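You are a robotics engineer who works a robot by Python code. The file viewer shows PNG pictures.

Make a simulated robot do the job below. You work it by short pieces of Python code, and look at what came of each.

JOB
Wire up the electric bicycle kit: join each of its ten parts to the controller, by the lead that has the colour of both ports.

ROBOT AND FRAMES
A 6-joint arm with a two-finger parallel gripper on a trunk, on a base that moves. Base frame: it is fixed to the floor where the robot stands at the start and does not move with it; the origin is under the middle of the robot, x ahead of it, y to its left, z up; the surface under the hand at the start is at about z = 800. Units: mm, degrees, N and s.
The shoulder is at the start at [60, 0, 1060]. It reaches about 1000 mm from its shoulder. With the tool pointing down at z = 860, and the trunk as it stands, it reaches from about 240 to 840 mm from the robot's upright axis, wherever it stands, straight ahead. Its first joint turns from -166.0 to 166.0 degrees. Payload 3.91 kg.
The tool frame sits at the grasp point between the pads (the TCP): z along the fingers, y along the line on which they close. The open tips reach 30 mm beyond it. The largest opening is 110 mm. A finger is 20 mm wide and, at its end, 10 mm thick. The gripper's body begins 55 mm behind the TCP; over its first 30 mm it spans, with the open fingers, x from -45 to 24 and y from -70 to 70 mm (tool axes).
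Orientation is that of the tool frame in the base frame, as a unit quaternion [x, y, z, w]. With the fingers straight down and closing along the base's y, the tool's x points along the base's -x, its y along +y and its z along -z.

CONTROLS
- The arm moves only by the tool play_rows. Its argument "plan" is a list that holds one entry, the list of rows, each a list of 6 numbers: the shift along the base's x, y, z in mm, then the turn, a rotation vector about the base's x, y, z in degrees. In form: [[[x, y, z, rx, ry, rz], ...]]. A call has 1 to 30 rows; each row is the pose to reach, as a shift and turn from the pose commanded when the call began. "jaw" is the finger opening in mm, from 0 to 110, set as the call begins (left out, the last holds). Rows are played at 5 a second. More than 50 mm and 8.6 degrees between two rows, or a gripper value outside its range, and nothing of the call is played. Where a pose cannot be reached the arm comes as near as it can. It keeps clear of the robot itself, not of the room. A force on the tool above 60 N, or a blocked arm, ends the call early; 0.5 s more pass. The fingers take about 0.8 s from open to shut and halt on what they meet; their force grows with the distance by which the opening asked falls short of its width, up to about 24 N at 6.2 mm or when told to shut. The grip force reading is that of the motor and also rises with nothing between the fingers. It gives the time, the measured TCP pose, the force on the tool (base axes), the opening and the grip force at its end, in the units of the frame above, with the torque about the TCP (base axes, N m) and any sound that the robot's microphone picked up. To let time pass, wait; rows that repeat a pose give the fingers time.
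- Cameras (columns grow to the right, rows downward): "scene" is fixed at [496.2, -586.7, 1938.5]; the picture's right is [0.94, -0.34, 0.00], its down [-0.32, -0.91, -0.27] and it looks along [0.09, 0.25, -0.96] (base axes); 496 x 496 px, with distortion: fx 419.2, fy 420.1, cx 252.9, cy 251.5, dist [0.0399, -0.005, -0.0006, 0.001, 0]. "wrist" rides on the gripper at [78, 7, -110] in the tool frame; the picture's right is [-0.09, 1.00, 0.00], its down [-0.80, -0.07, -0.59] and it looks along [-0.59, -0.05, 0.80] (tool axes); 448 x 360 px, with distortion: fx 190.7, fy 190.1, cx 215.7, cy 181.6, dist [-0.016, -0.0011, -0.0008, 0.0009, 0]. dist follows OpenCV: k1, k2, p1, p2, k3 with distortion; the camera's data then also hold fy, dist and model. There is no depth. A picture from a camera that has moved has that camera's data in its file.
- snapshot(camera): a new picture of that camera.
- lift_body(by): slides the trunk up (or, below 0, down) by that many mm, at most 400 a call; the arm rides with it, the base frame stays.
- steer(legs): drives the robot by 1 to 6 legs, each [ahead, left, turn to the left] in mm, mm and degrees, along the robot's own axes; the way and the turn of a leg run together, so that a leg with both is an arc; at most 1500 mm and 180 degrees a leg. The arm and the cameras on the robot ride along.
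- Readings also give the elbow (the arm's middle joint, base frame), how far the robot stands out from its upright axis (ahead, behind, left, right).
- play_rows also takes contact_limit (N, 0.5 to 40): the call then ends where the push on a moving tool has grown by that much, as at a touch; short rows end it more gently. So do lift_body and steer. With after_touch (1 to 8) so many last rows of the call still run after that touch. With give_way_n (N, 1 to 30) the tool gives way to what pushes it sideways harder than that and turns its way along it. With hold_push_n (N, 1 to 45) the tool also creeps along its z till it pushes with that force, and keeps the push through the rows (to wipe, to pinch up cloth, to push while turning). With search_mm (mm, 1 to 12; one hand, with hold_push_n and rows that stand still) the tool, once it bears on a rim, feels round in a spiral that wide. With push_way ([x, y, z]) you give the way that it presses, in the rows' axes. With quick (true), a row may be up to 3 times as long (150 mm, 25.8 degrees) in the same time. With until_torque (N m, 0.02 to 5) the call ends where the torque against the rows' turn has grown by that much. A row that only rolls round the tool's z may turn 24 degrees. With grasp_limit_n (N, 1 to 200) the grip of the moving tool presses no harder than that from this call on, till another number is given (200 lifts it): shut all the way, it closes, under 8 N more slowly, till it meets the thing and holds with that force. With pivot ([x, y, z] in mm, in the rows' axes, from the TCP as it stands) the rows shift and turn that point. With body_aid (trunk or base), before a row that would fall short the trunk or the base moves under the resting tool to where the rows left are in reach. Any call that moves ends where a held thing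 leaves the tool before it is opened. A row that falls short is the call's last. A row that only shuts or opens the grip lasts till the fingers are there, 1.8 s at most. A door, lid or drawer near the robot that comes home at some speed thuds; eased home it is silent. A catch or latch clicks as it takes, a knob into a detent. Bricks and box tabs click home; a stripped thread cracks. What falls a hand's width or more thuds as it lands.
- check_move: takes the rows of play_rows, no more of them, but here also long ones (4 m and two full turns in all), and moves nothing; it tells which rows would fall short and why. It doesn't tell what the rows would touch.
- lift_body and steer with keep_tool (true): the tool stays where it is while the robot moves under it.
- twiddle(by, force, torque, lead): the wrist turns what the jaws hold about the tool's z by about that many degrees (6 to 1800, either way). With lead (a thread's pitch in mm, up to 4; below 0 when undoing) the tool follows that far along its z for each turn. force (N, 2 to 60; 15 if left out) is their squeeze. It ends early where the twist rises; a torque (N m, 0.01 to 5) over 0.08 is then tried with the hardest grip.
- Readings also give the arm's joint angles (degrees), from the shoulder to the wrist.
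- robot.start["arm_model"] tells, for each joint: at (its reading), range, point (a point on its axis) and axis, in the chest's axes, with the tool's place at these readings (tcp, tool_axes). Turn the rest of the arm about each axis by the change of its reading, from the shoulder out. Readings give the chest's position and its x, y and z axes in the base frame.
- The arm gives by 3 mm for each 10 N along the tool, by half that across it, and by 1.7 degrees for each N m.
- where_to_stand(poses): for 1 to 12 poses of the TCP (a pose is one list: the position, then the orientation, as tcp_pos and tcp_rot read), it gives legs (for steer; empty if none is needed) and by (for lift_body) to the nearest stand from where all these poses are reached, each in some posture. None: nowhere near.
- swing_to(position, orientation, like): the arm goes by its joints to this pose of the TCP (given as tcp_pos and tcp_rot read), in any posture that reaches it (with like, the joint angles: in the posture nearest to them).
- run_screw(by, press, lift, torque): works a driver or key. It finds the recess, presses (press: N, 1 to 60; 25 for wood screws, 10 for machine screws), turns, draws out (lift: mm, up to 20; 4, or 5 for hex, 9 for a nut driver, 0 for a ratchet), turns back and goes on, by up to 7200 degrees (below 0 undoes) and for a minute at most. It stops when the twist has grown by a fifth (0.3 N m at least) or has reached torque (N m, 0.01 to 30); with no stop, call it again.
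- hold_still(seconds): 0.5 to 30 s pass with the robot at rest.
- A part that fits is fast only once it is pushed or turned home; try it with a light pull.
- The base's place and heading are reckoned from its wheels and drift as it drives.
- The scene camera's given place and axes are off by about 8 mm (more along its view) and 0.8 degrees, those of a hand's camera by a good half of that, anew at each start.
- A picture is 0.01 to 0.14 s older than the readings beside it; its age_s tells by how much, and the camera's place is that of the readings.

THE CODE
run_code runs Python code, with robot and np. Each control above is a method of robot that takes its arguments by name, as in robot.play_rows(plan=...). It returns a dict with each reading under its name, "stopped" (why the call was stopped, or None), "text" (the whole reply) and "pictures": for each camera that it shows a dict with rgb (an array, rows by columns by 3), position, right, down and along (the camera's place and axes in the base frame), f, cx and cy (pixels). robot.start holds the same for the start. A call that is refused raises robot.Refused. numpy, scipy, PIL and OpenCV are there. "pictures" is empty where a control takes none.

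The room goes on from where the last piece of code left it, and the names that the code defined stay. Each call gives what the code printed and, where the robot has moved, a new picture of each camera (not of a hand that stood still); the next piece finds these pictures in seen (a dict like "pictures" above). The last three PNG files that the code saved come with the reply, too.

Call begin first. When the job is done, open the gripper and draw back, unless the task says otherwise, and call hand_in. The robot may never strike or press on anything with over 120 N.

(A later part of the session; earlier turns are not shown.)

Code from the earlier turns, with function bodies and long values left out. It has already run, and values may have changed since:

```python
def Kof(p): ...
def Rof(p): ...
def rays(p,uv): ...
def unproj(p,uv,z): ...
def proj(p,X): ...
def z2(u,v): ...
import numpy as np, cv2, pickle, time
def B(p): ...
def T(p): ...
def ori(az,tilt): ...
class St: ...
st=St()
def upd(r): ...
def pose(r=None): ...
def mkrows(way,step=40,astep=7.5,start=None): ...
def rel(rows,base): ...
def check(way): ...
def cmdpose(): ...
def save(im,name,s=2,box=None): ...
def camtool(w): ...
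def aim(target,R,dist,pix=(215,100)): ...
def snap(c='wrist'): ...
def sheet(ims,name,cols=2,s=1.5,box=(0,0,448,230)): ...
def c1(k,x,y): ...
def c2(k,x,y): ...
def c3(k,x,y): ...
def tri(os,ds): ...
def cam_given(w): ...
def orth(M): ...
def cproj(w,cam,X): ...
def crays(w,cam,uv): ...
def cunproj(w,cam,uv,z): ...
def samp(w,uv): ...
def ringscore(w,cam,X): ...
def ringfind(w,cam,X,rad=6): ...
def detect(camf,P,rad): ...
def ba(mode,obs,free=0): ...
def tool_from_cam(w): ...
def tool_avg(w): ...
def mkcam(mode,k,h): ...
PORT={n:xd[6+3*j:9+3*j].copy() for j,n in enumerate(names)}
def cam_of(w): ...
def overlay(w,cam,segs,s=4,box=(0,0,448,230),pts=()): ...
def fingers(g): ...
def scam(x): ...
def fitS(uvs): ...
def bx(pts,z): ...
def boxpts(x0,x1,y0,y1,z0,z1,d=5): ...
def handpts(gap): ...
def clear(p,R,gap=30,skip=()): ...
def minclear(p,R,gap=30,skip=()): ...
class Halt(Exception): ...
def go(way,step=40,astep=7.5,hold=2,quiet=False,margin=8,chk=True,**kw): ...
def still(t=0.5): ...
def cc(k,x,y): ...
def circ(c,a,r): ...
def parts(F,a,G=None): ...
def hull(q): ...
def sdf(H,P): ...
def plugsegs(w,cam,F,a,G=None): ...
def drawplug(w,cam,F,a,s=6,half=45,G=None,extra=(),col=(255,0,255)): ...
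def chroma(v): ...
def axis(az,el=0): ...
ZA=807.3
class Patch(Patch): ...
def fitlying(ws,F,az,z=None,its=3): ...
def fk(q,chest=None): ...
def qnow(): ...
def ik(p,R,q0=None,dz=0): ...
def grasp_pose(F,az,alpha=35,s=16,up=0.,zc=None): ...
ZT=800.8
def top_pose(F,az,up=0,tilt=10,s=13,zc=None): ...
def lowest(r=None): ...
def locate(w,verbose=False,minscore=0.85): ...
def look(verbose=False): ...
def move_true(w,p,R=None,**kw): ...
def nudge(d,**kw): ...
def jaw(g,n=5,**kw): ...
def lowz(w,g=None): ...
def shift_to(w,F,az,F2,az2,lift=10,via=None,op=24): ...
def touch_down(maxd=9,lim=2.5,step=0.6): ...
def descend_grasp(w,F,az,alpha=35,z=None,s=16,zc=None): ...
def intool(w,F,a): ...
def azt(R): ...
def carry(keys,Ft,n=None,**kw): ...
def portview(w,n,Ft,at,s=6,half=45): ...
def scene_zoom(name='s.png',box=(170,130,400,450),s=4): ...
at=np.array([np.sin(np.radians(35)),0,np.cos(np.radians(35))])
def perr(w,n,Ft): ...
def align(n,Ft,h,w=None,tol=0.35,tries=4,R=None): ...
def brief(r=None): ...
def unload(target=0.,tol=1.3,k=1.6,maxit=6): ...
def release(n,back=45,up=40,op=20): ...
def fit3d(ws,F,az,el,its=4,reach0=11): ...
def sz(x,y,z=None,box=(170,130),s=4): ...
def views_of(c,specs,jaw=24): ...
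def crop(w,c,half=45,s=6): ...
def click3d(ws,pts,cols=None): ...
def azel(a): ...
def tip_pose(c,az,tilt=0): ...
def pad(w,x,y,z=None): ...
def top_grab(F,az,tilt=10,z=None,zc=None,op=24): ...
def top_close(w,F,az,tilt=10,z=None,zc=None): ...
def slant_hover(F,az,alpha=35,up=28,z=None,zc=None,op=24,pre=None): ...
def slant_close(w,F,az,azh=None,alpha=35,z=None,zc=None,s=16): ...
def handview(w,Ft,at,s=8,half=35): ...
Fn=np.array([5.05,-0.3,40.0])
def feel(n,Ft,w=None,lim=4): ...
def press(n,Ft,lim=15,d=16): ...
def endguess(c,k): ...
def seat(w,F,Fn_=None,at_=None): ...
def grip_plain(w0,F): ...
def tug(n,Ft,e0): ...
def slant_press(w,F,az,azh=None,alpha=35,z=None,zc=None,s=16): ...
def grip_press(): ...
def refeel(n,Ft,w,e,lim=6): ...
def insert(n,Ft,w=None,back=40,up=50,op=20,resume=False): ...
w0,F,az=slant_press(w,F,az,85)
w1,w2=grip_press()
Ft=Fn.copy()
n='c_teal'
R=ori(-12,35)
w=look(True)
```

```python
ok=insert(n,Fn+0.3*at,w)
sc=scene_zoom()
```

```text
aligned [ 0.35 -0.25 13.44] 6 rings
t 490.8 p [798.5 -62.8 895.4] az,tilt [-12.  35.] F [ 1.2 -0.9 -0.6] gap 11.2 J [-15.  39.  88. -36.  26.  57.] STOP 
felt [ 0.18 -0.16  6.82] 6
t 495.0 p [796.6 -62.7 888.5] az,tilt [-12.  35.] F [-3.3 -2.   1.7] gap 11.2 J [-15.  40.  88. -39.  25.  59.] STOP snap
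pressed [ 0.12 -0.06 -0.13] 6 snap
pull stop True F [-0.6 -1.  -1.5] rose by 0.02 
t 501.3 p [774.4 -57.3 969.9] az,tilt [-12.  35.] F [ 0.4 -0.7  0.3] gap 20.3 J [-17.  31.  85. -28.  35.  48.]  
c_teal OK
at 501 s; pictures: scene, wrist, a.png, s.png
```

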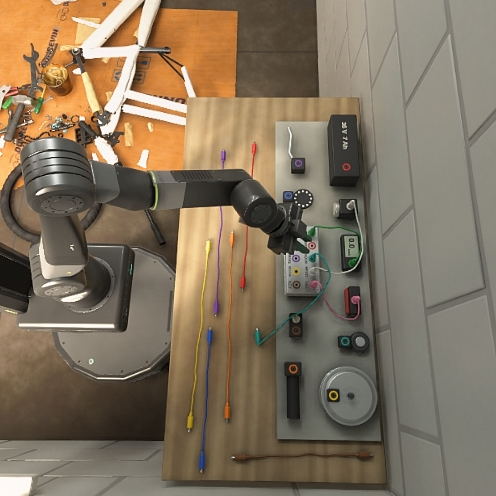

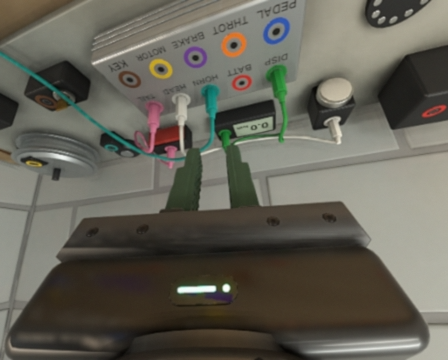

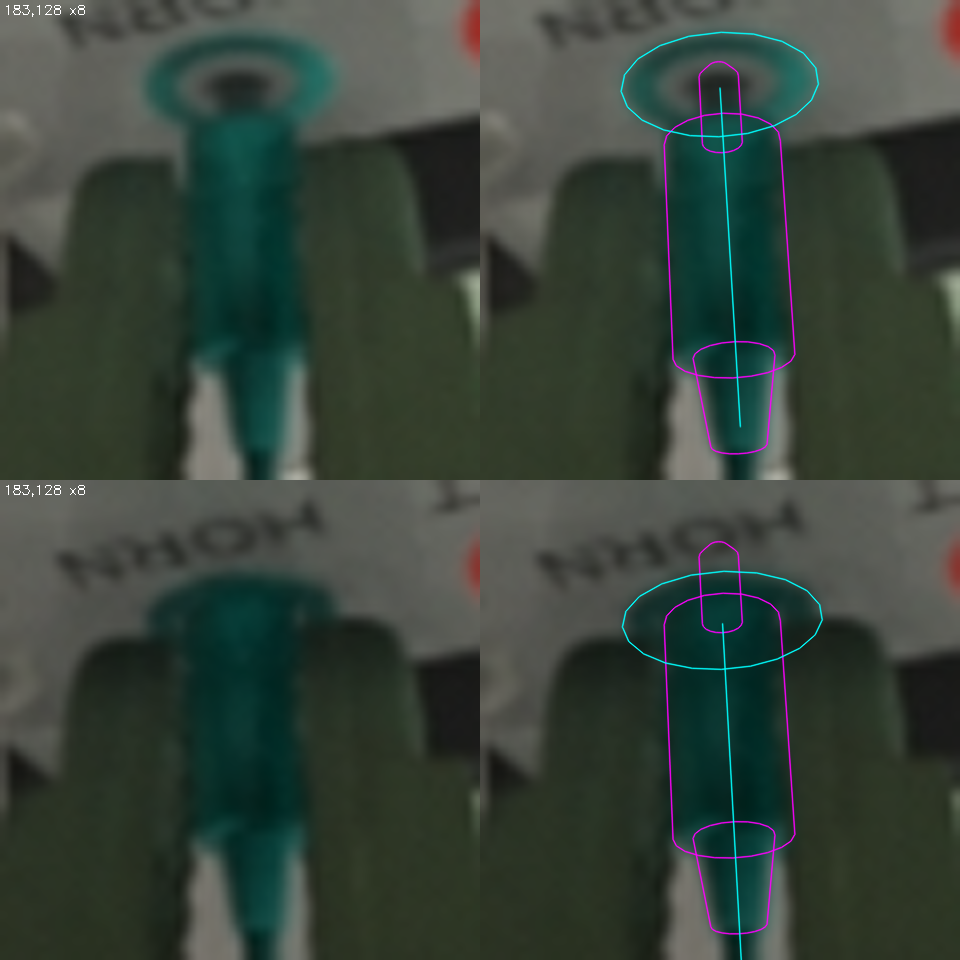

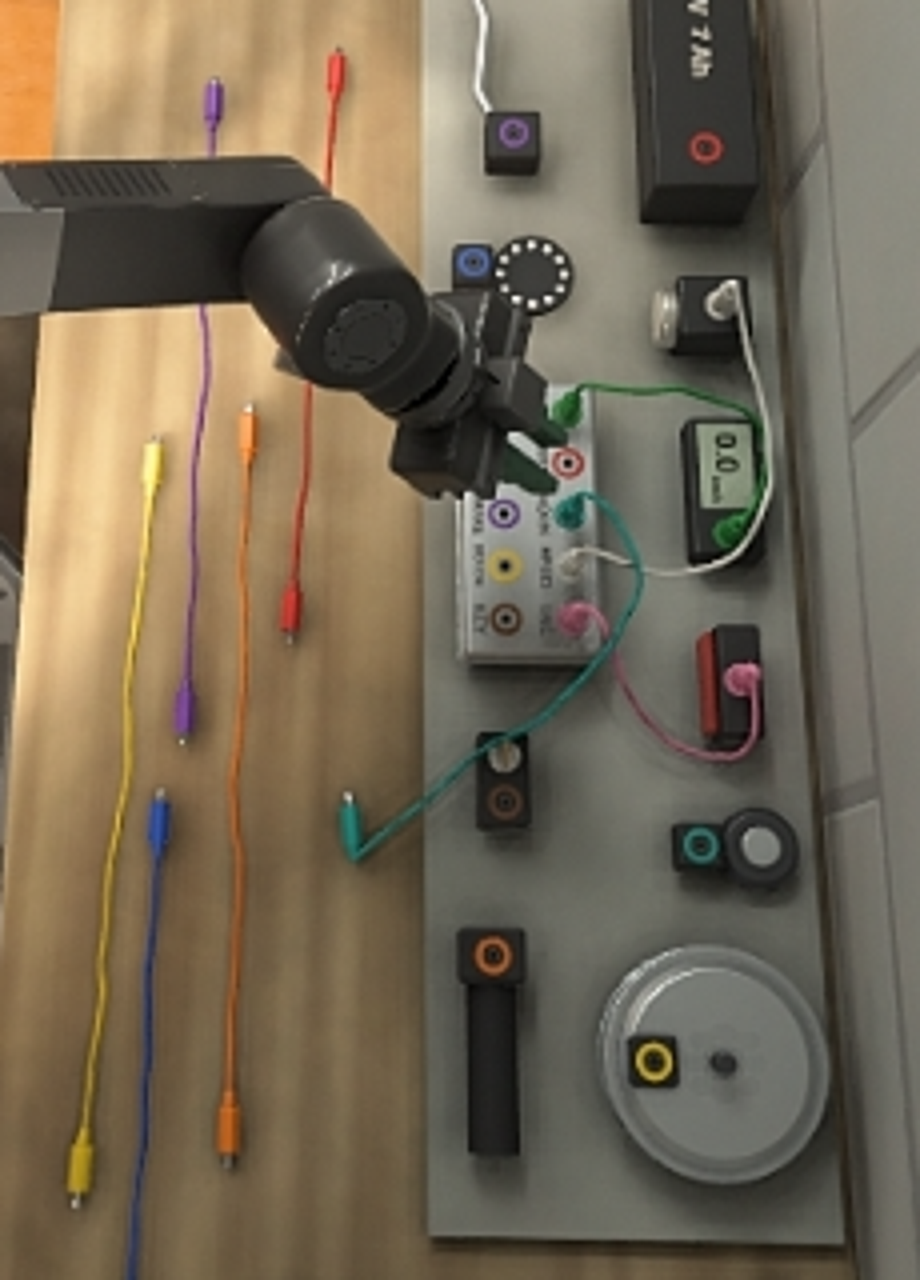

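```python
A,Bk=sz(348,801),sz(352,843); F=A; az=azel(A-Bk)[0]; print(F,az)
def top_pose(F,az,up=0,tilt=10,s=None,zc=None):
    s=TS if s is None else s
    R=ori(az+180,-tilt); c=np.array(F,float)-axis(az)*s; c[2]=(ZT+1.0 if zc is None else zc)+up+10*np.sin(np.radians(abs(tilt)))
    return c-R@[0,0,30.],R
TS=5
go(((660,-170,1000),ori(-50,10)),quiet=True)
w,F,az=top_grab(F,az,tilt=3)
save(drawplug(w,w['cam'],F,axis(az)),'a.png',1)
```

```text
[ 668.65 -254.19  807.3 ] 96.30508700758037
top [ 669.18 -257.97  807.3 ] 97.9 0.174 {'fing': [('table', 1.0), ('board', 24.3), ('keyb', 51.7)], 'body': [('key', 32.7), ('keyb', 39.6), ('thr', 49.7)]}
at 506 s; pictures: scene, wrist, a.png
```

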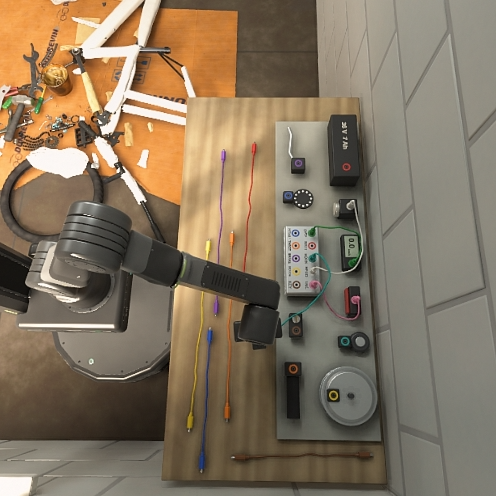

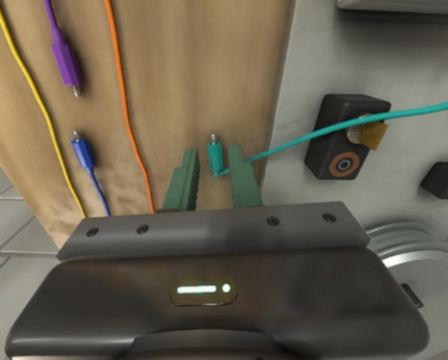

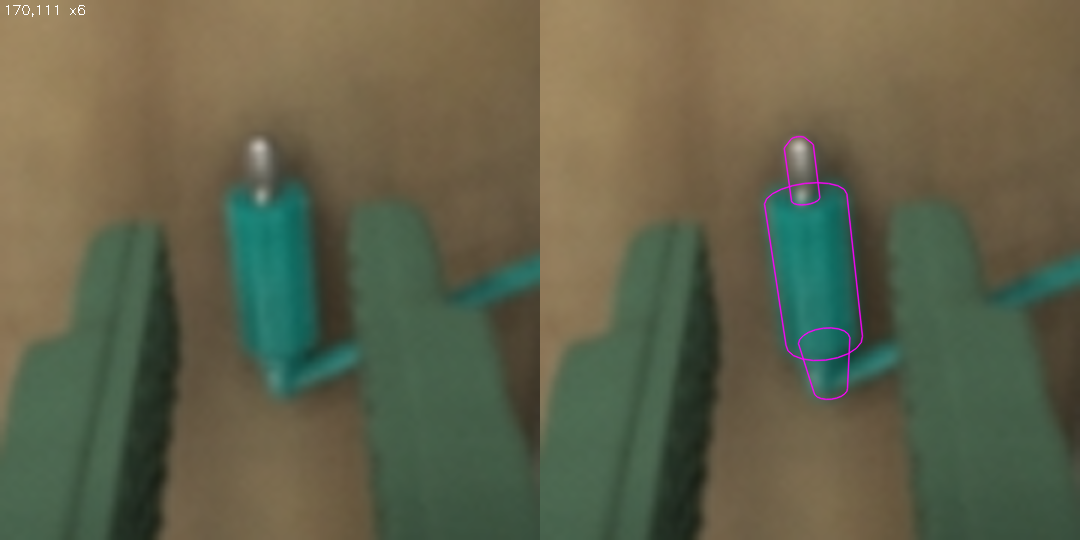

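```python
w,F,az=top_close(w,F,az,tilt=3)
F2=np.array([643,-320,ZA])
shift_to(w,F,az,F2,265,lift=15,via=[((650,-285,pose()[0][2]+15),ori(0,-3))])
w,F,az=slant_hover(F2,-98)
sc=scene_zoom()
```

```text
hit True 800.2 [ 669.4  -257.75  807.3 ] 98.1 (array([ 4.29,  0.54, 23.66]), array([ 1.  , -0.01,  0.05]))
t 513.3 p [ 670.6 -262.1  831. ] az,tilt [-82.  -3.] F [-0.6 -0.2  0.3] gap 11.3 J [10. 42. 81.  3. 58. 71.]  
hover [ 644.54 -315.61  807.3 ] -122.5 0.093 1 {'fing': [('table', 0.8), ('board', 27.4), ('keyb', 39.0)], 'body': [('keyb', -1.5), ('key', -0.6), ('board', 11.4)]}
t 526.1 p [ 649.3 -284.1  855.2] az,tilt [ 82. -55.] F [ 0.7 -0.9  0. ] gap 24.3 J [ -5.  46.  96. -58.  70. -39.]
at 526 s; pictures: scene, wrist, a.png, s.png
```

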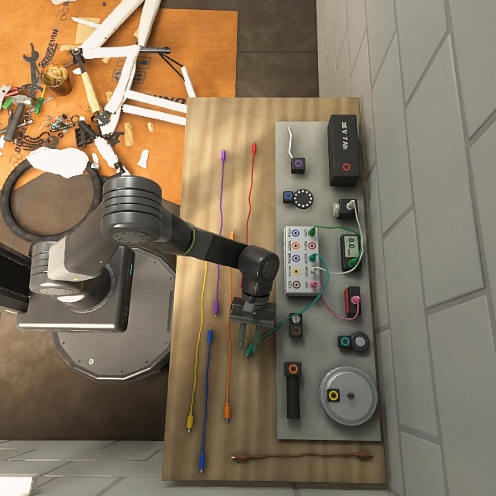

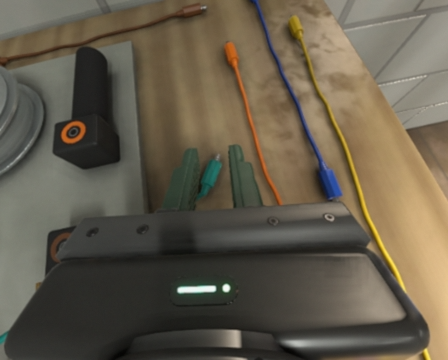

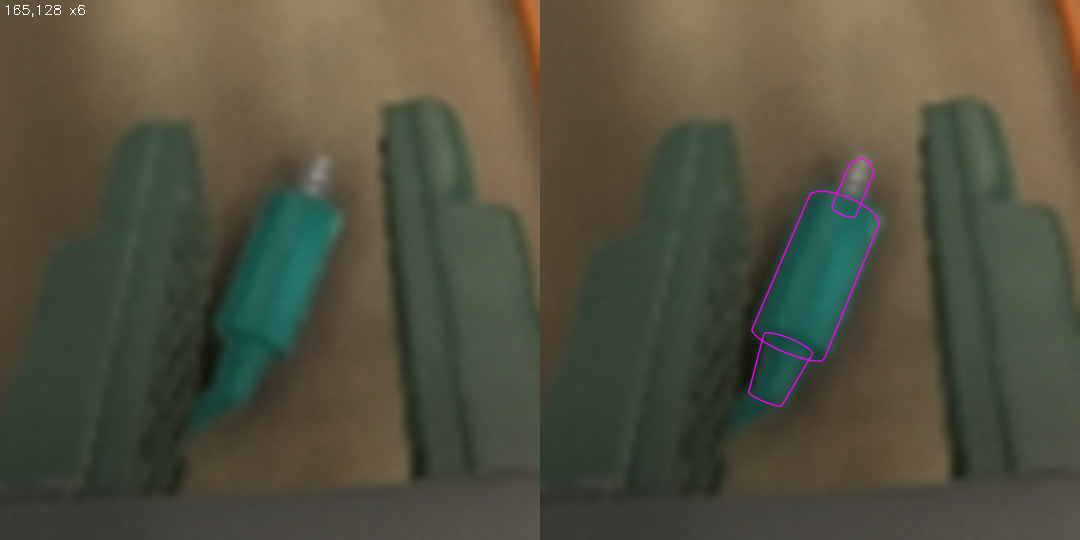

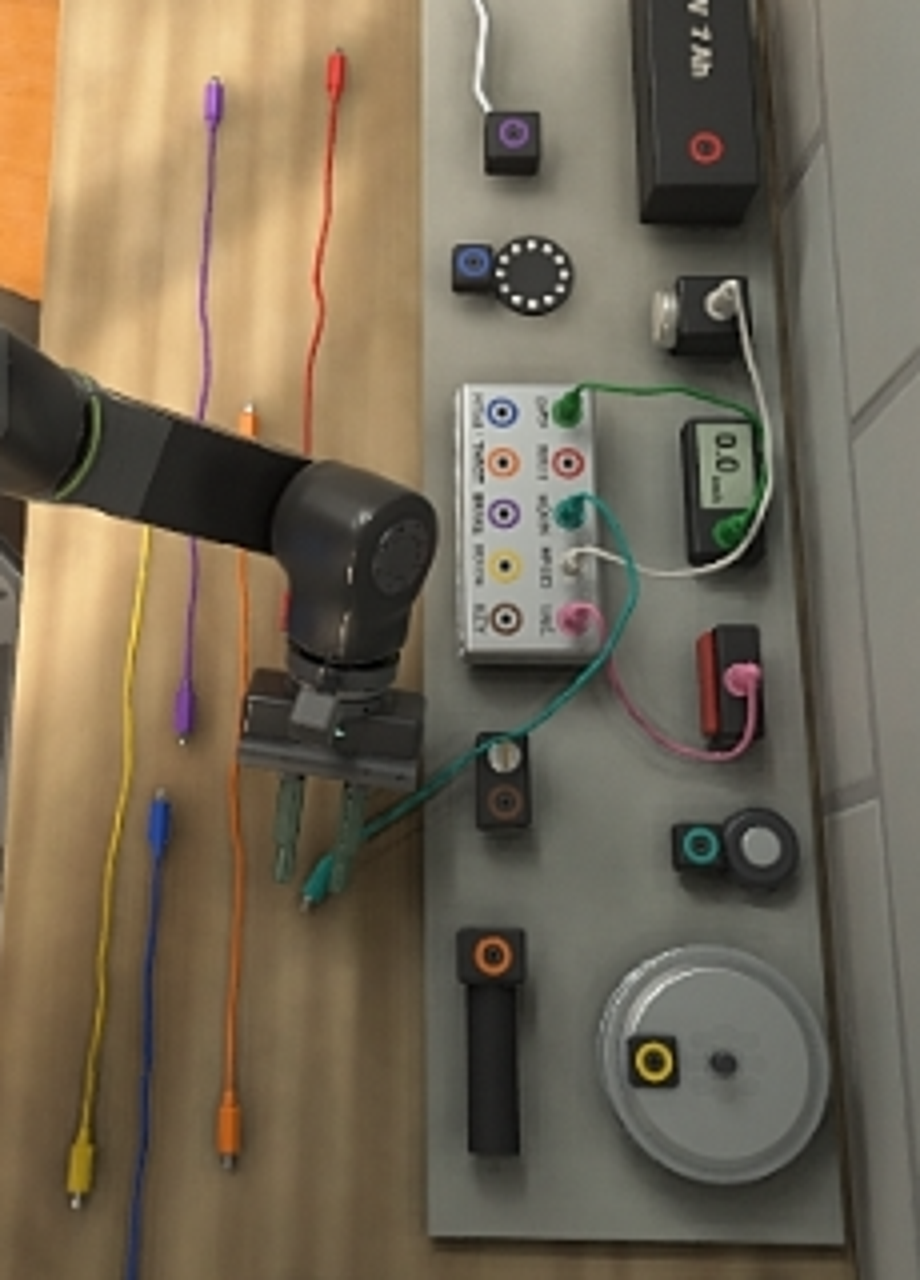

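```python
TS=11
w,F,az=top_grab(F,az,tilt=10)
w,F,az=top_close(w,F,az,tilt=10)
F2=np.array([645,-272,ZA]); print(clear(*grasp_pose(F2,-100,35),24))
shift_to(w,F,az,F2,-88,lift=15)
w,F,az=slant_hover(F2,-95)
sc=scene_zoom()
```

```text
top [ 645.1  -316.32  807.3 ] -120.9 0.065 {'fing': [('table', 1.0), ('board', 39.3), ('thr', 62.2)], 'body': [('thr', 36.6), ('keyb', 49.5), ('grip', 57.5)]}
hit True 800.0 [ 644.66 -316.49  807.3 ] -121.1 (array([13.33, -1.94, 26.82]), array([ 0.98, -0.  ,  0.18]))
t 534.3 p [ 653.3 -299.9  832. ] az,tilt [ 59. -10.] F [-0.3 -0.1 -0.5] gap 11.8 J [  9.  42.  84. -11.  58. -62.]  
{'fing': [('table', 0.8), ('board', 40.1), ('ctrl', 61.0)], 'body': [('ctrl', 9.0), ('board', 16.6), ('table', 22.6)]}
hover [ 644.03 -269.88  807.3 ] -98.0 0.129 2 {'fing': [('table', 0.8), ('board', 42.3), ('ctrl', 62.5)], 'body': [('ctrl', 11.8), ('board', 20.0), ('table', 22.6)]}
t 541.9 p [ 648.8 -237.6  855.9] az,tilt [ 85. -55.] F [0.8 0.7 0.6] gap 24.6 J [-10.  45.  97. -57.  71. -38.]
at 542 s; pictures: scene, wrist, a.png, s.png
```

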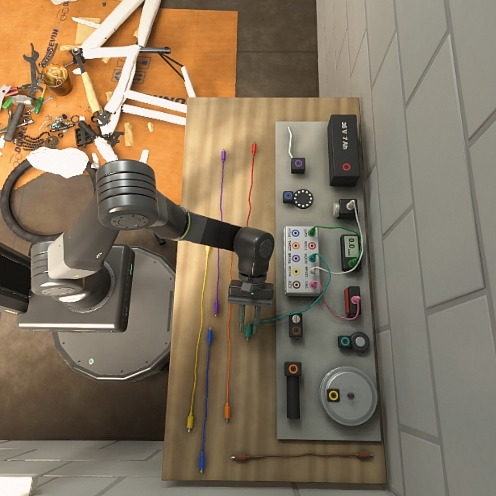

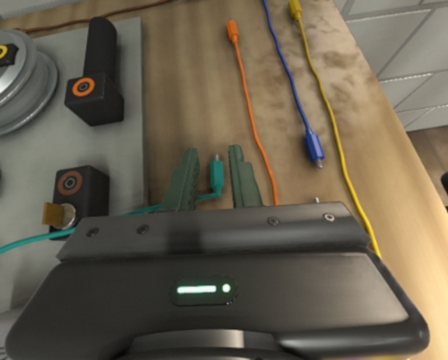

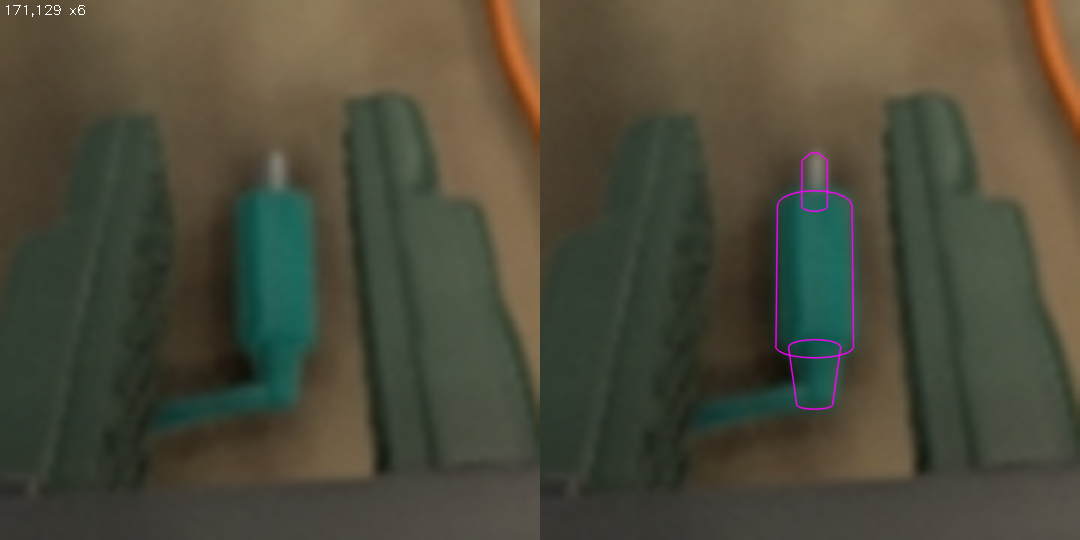

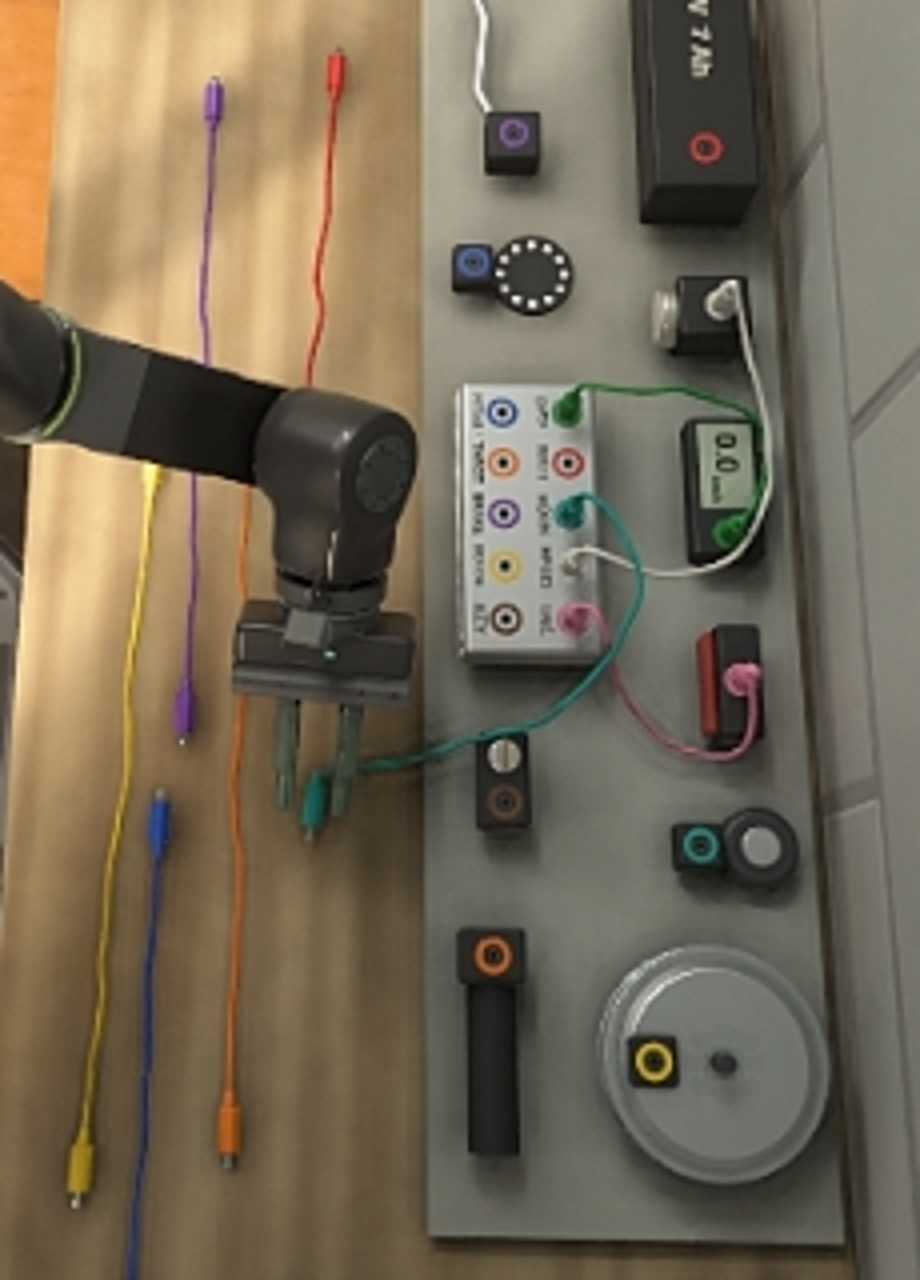

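```python
w0,F,az=slant_press(w,F,az,-95)
w1,w2=grip_press()
sheet([handview(x,Fn,at,6,35) for x in (w0,w2)],'b.png',1,1,None)
if 10.5<st.last['finger_gap']<12.6:
    Ft=Fn.copy(); n='p_teal'
    carry([((655,-260,910),None,-45),((720,-255,1010),60,0),((830,-260,1010),25,28),(PORT[n]+[0,0,100],15,35),(PORT[n]+[0,0,22],15,35)],Ft)
    w=look(True); print(perr(w,n,Ft))
    save(portview(w,n,Ft,at),'a.png',1); scene_zoom();
```

```text
{'fing': [('table', 0.8), ('board', 43.3), ('ctrl', 64.7)], 'body': [('ctrl', 15.9), ('table', 22.6), ('board', 23.9)]}
pre [ 643.9  -269.65  807.3 ] -98.1 0.164 corr [-0.  -0.2 -5.3] 2
low 804.29 F [ 643.71 -269.81  807.3 ] -97.8 2 in tool (array([ 1.4 , -0.13, 41.  ]), array([0.57, 0.05, 0.82])) force [-0.6, 0.8, -0.3]
light gap 11.9 hit True 800.0
t 551.2 p [ 645.6 -233.6  824.6] az,tilt [ 85. -55.] F [ 0.9 -0.7  2.7] gap 11.8 J [-11.  49.  98. -58.  69. -34.]  
t 560.0 p [ 878.7 -289.1  895.6] az,tilt [15. 35.] F [ 0.3 -0.3 -0.2] gap 11.8 J [ 12.  50.  56.  23.  44. -40.]  
rings ['p_teal'] (array([ 0.12,  0.66,  0.35,  0.03, -0.03,  0.03]), np.float64(0.02))
[ 2.44 -1.19 21.71]
at 560 s; pictures: scene, wrist, b.png, a.png, s.png
```

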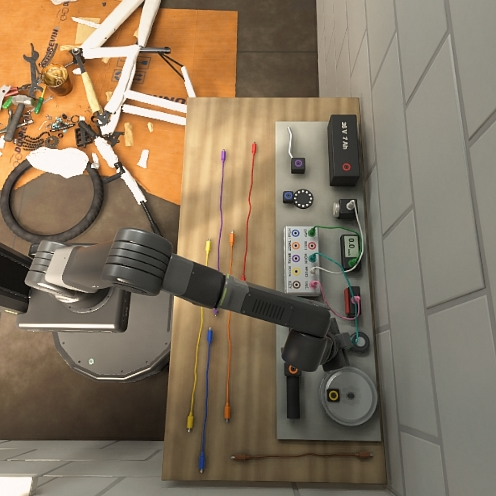

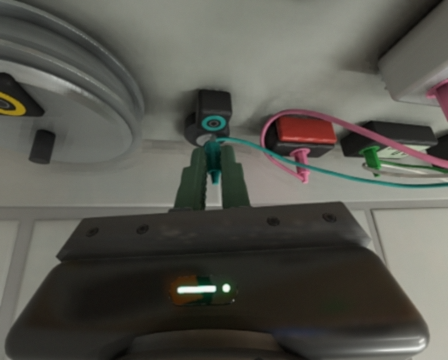

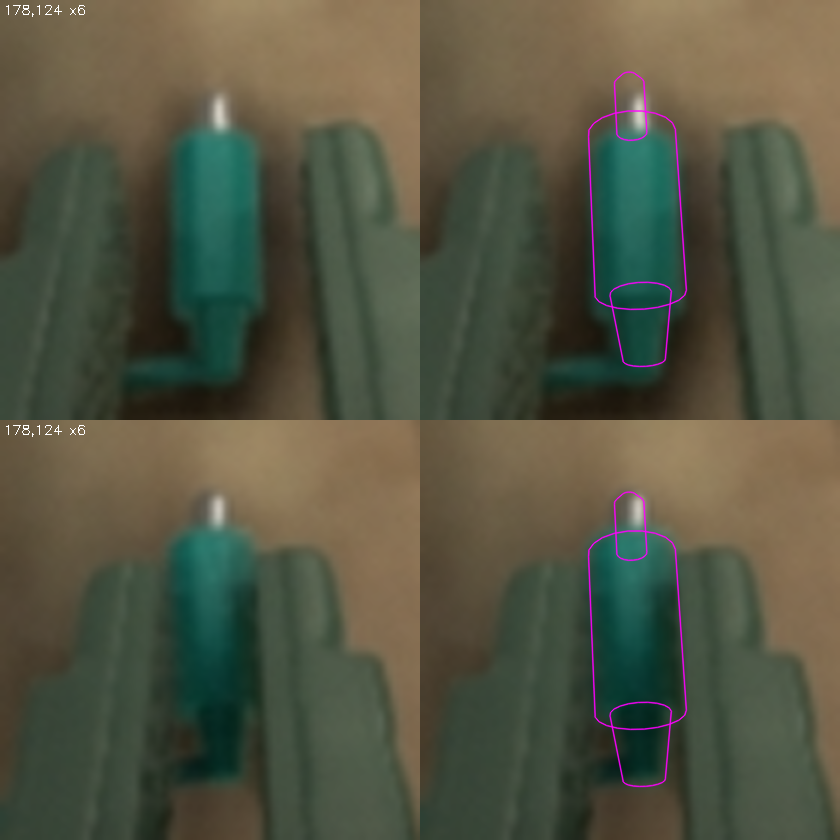

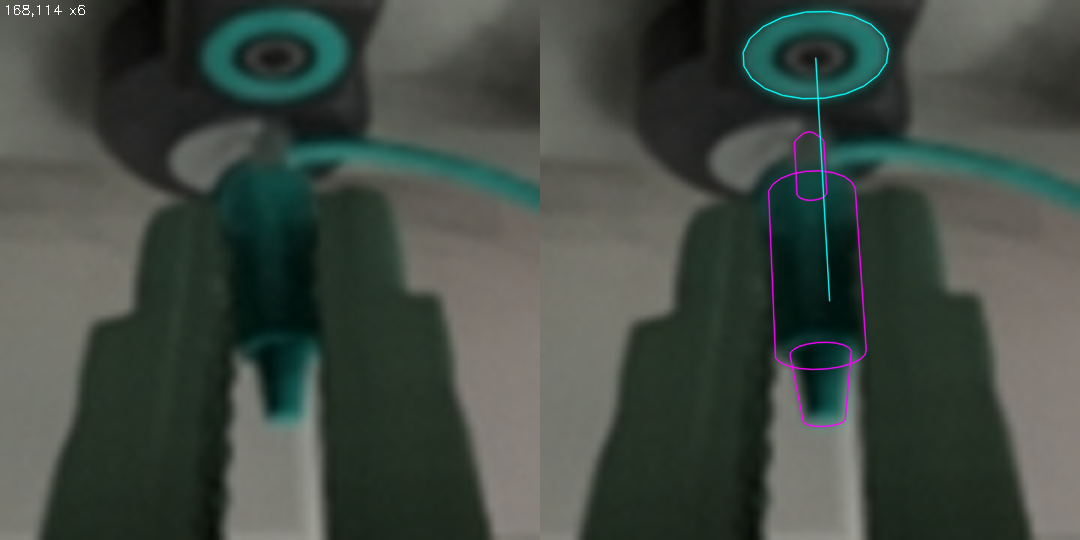

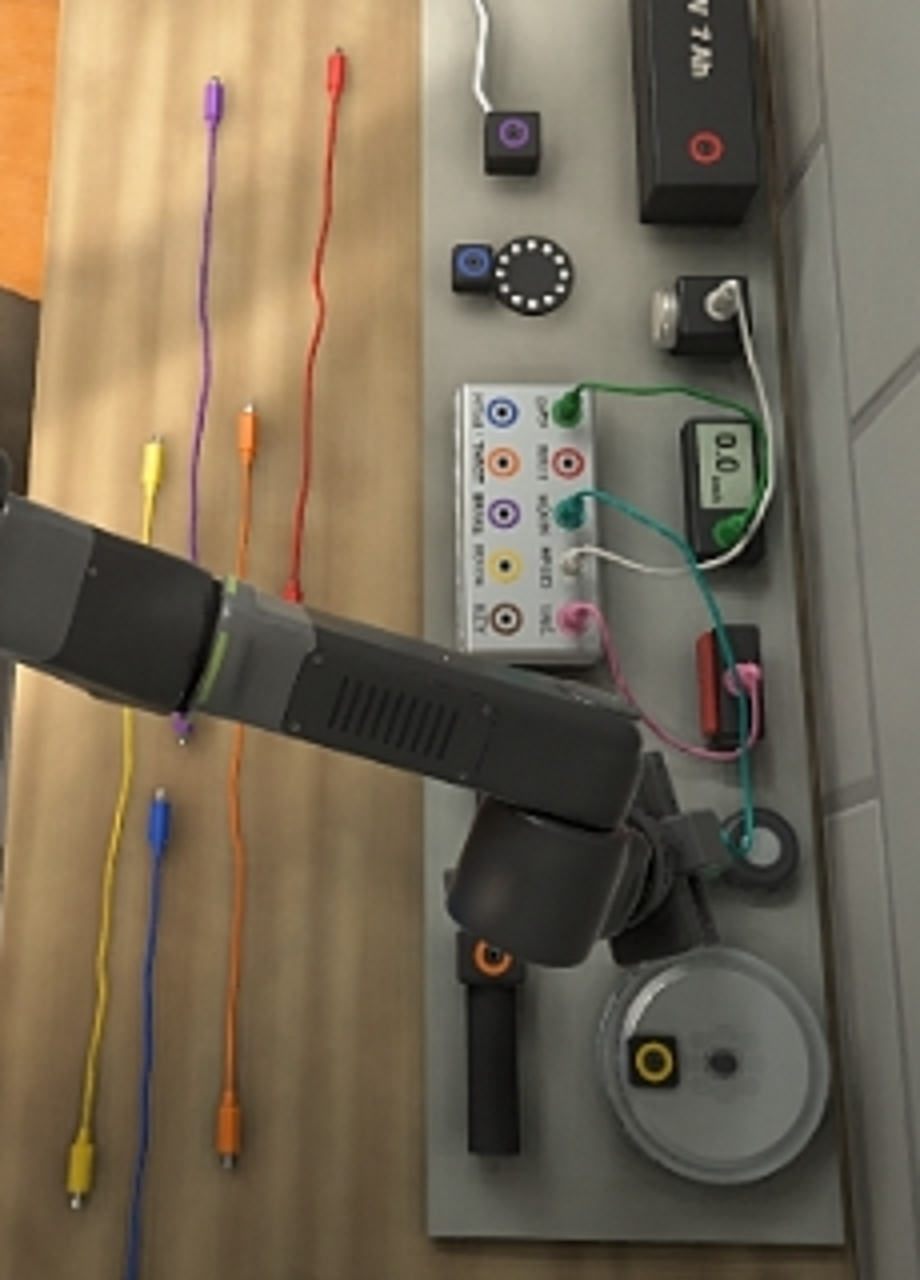

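```python
ok=insert(n,Fn+0.7*at,w,back=35,up=90)
if ok: go(((740,-200,1040),ori(0,15)),quiet=True)
sc=scene_zoom()
```

```text
aligned [ 0.59 -0.32 14.01] 0 rings
t 567.2 p [ 875.4 -285.6  881.3] az,tilt [16. 36.] F [1.  1.7 0.5] gap 11.8 J [ 13.  50.  58.  24.  42. -42.] STOP 
felt [-1.13  0.8   6.08] 0
t 570.9 p [ 874.8 -287.   874.4] az,tilt [15. 36.] F [ 1.1  5.3 13.4] gap 11.8 J [ 13.  51.  58.  25.  41. -43.]  snap
pressed [-1.06 -0.07  0.32] 0 snap
pull stop False F [ 1.3  3.  -5.3] rose by -1.46 
t 582.5 p [ 854.7 -291.4  994.3] az,tilt [15. 35.] F [ 0.4 -0.2  1. ] gap 20.6 J [ 13.  42.  54.  20.  54. -36.]  
p_teal OK
at 584 s; pictures: scene, wrist, a.png, s.png
```

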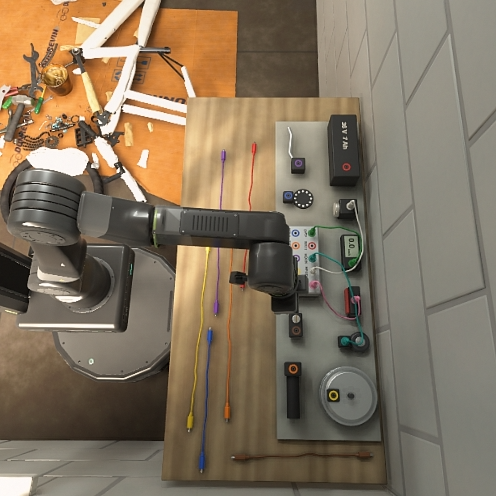

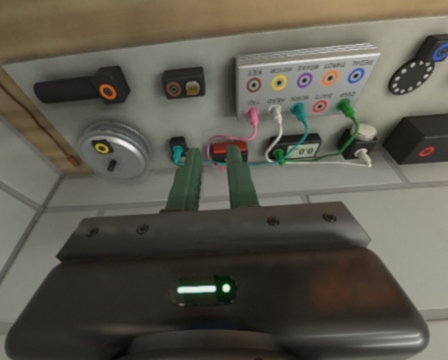

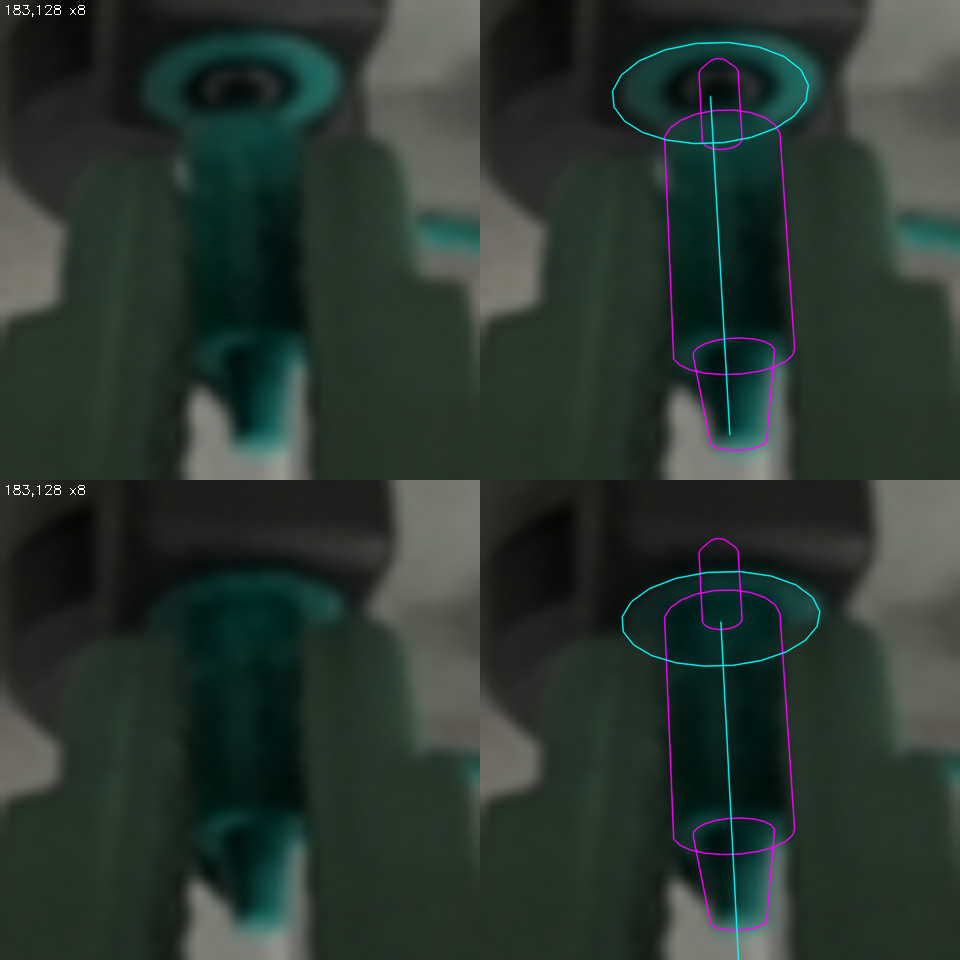

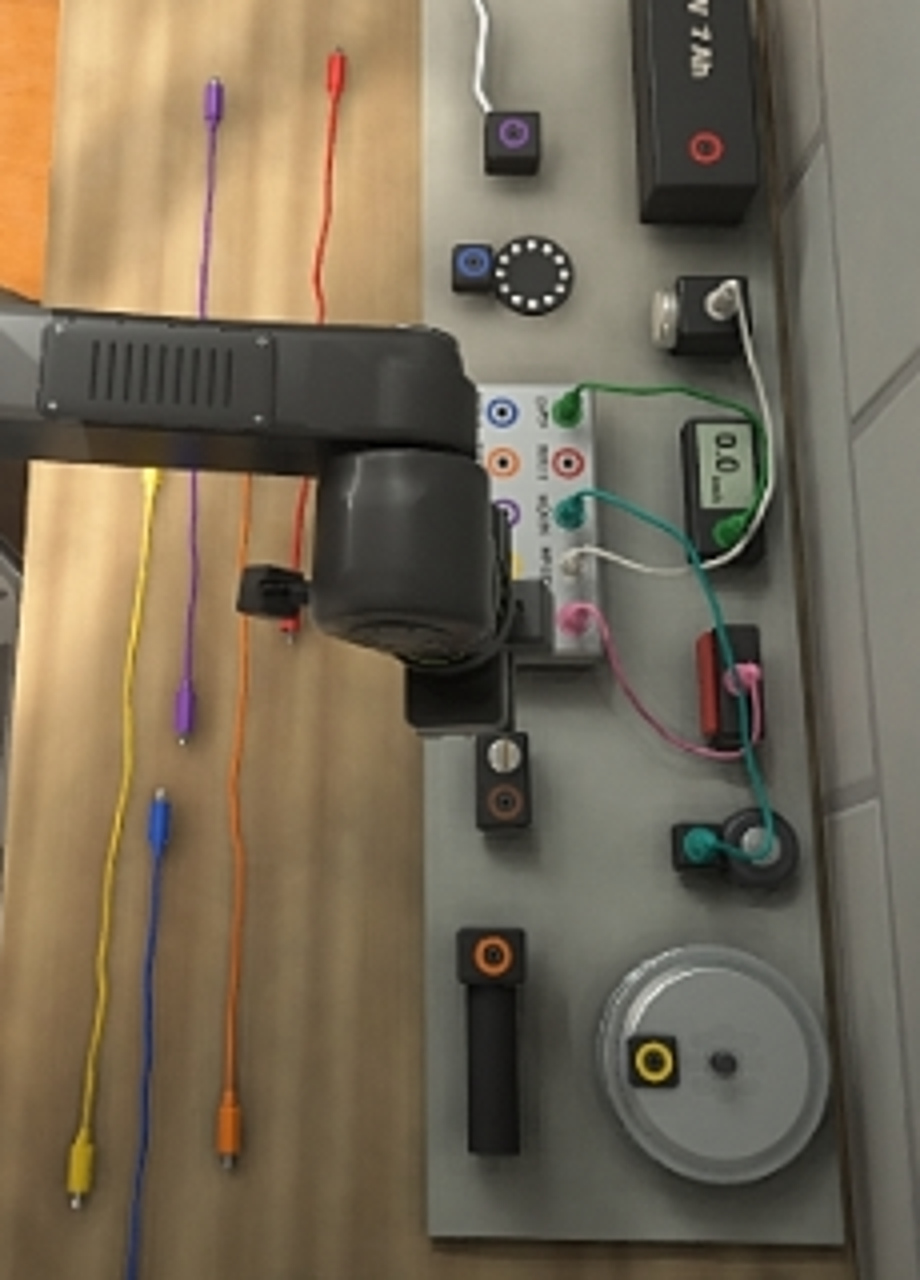

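```python
F,az=endguess('red',0)
w,F,az=slant_hover(F,az,pre=[((680,50,1020),ori(-45,0)),((655,230,930),ori(-93,-45))])
w0,F,az=slant_press(w,F,az)
w1,w2=grip_press()
sheet([handview(x,Fn,at,6,35) for x in (w0,w2)],'b.png',1,1,None)
R=ori(0,35); print(clear(PORT['c_red']-R@Fn,R,18,skip=('ctrl',)))
```

```text
hover [652.6 303.  807.3] 86.8 0.131 0 {'fing': [('table', 0.8), ('board', 39.5), ('lever', 70.8)], 'body': [('table', 22.6), ('board', 26.8), ('brake', 44.6)]}
t 588.8 p [650.  268.4 851.4] az,tilt [-94. -55.] F [0.4 0.  0.1] gap 24.4 J [-28.  46.  77.  70.  48.  76.]  
{'fing': [('table', 0.8), ('board', 39.5), ('lever', 70.8)], 'body': [('table', 22.6), ('board', 26.8), ('brake', 44.6)]}
pre [651.9  303.05 807.3 ] 87.2 0.188 corr [ 0.6 -0.2 -6.6] 0
low 804.22 F [651.2  302.38 807.3 ] 87.2 0 in tool (array([ 1.76, -0.61, 41.44]), array([ 0.57, -0.01,  0.82])) force [-0.3, -0.2, 0.5]
light gap 12.4 hit True 799.8
t 599.7 p [651.1 267.5 824.9] az,tilt [-93. -55.] F [ 0.7  0.5 -0.2] gap 11.2 J [-28.  49.  76.  72.  48.  72.]  
{'fing': [('plug_c_green', 2.8), ('plug_c_teal', 3.4), ('plug_c_white', 39.2)], 'body': [('plug_c_green', 56.8), ('plug_c_teal', 56.9), ('plug_c_white', 56.9)]}
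at 601 s; pictures: scene, wrist, a.png, b.png
```

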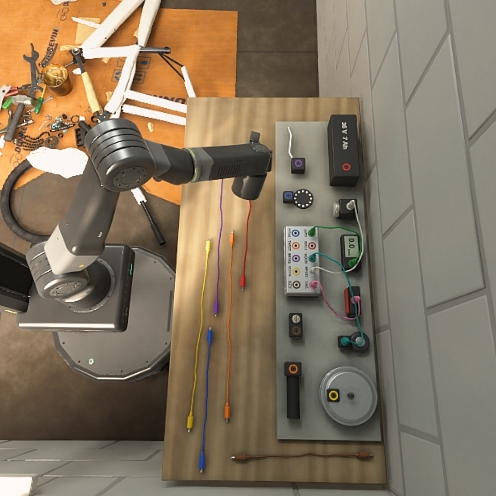

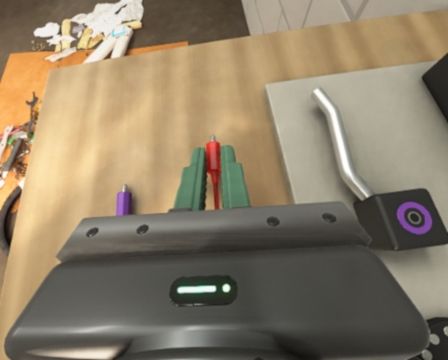

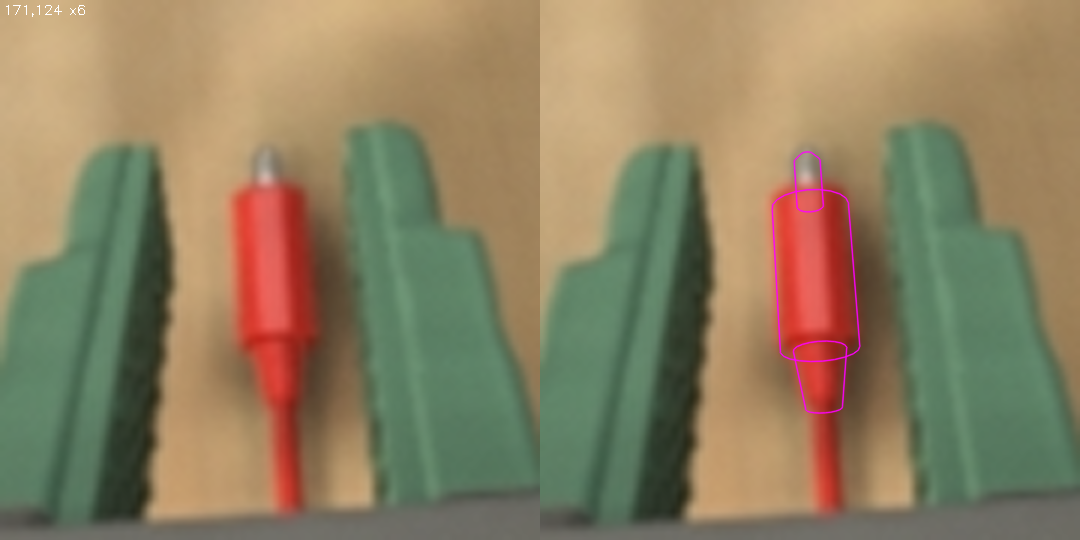

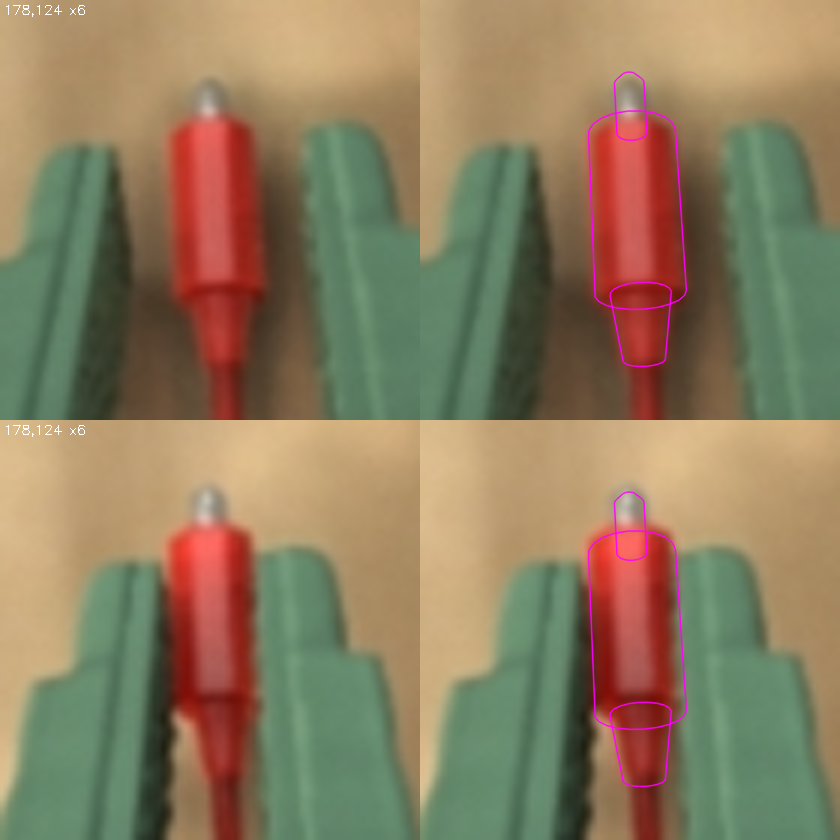

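```python
Ft=Fn+1.0*at; n='c_red'
carry([((650,240,895),None,-45),((648,120,990),-90,-25),((680,10,1010),-60,5),((760,-30,960),-15,30),(PORT[n]+[-15,0,55],0,35),(PORT[n]+[0,0,22],0,35)],Ft,step=16,margin=3)
w=look(True); print(perr(w,n,Ft))
save(portview(w,n,Ft,at),'a.png',1); scene_zoom();
```

```text
t 610.4 p [795.3 -33.6 910.1] az,tilt [ 0. 35.] F [-1.2  0.6 -0.3] gap 11.2 J [-17.  38.  85. -22.  25.  34.]  
rings ['c_blue', 'c_brown', 'c_red', 'c_orange', 'c_purple', 'c_yellow'] (array([ 0.12, -0.23, -0.71, -0.06,  0.01,  0.02]), np.float64(0.07))
[-0.22 -2.79 20.42]
at 610 s; pictures: scene, wrist, a.png, s.png
```

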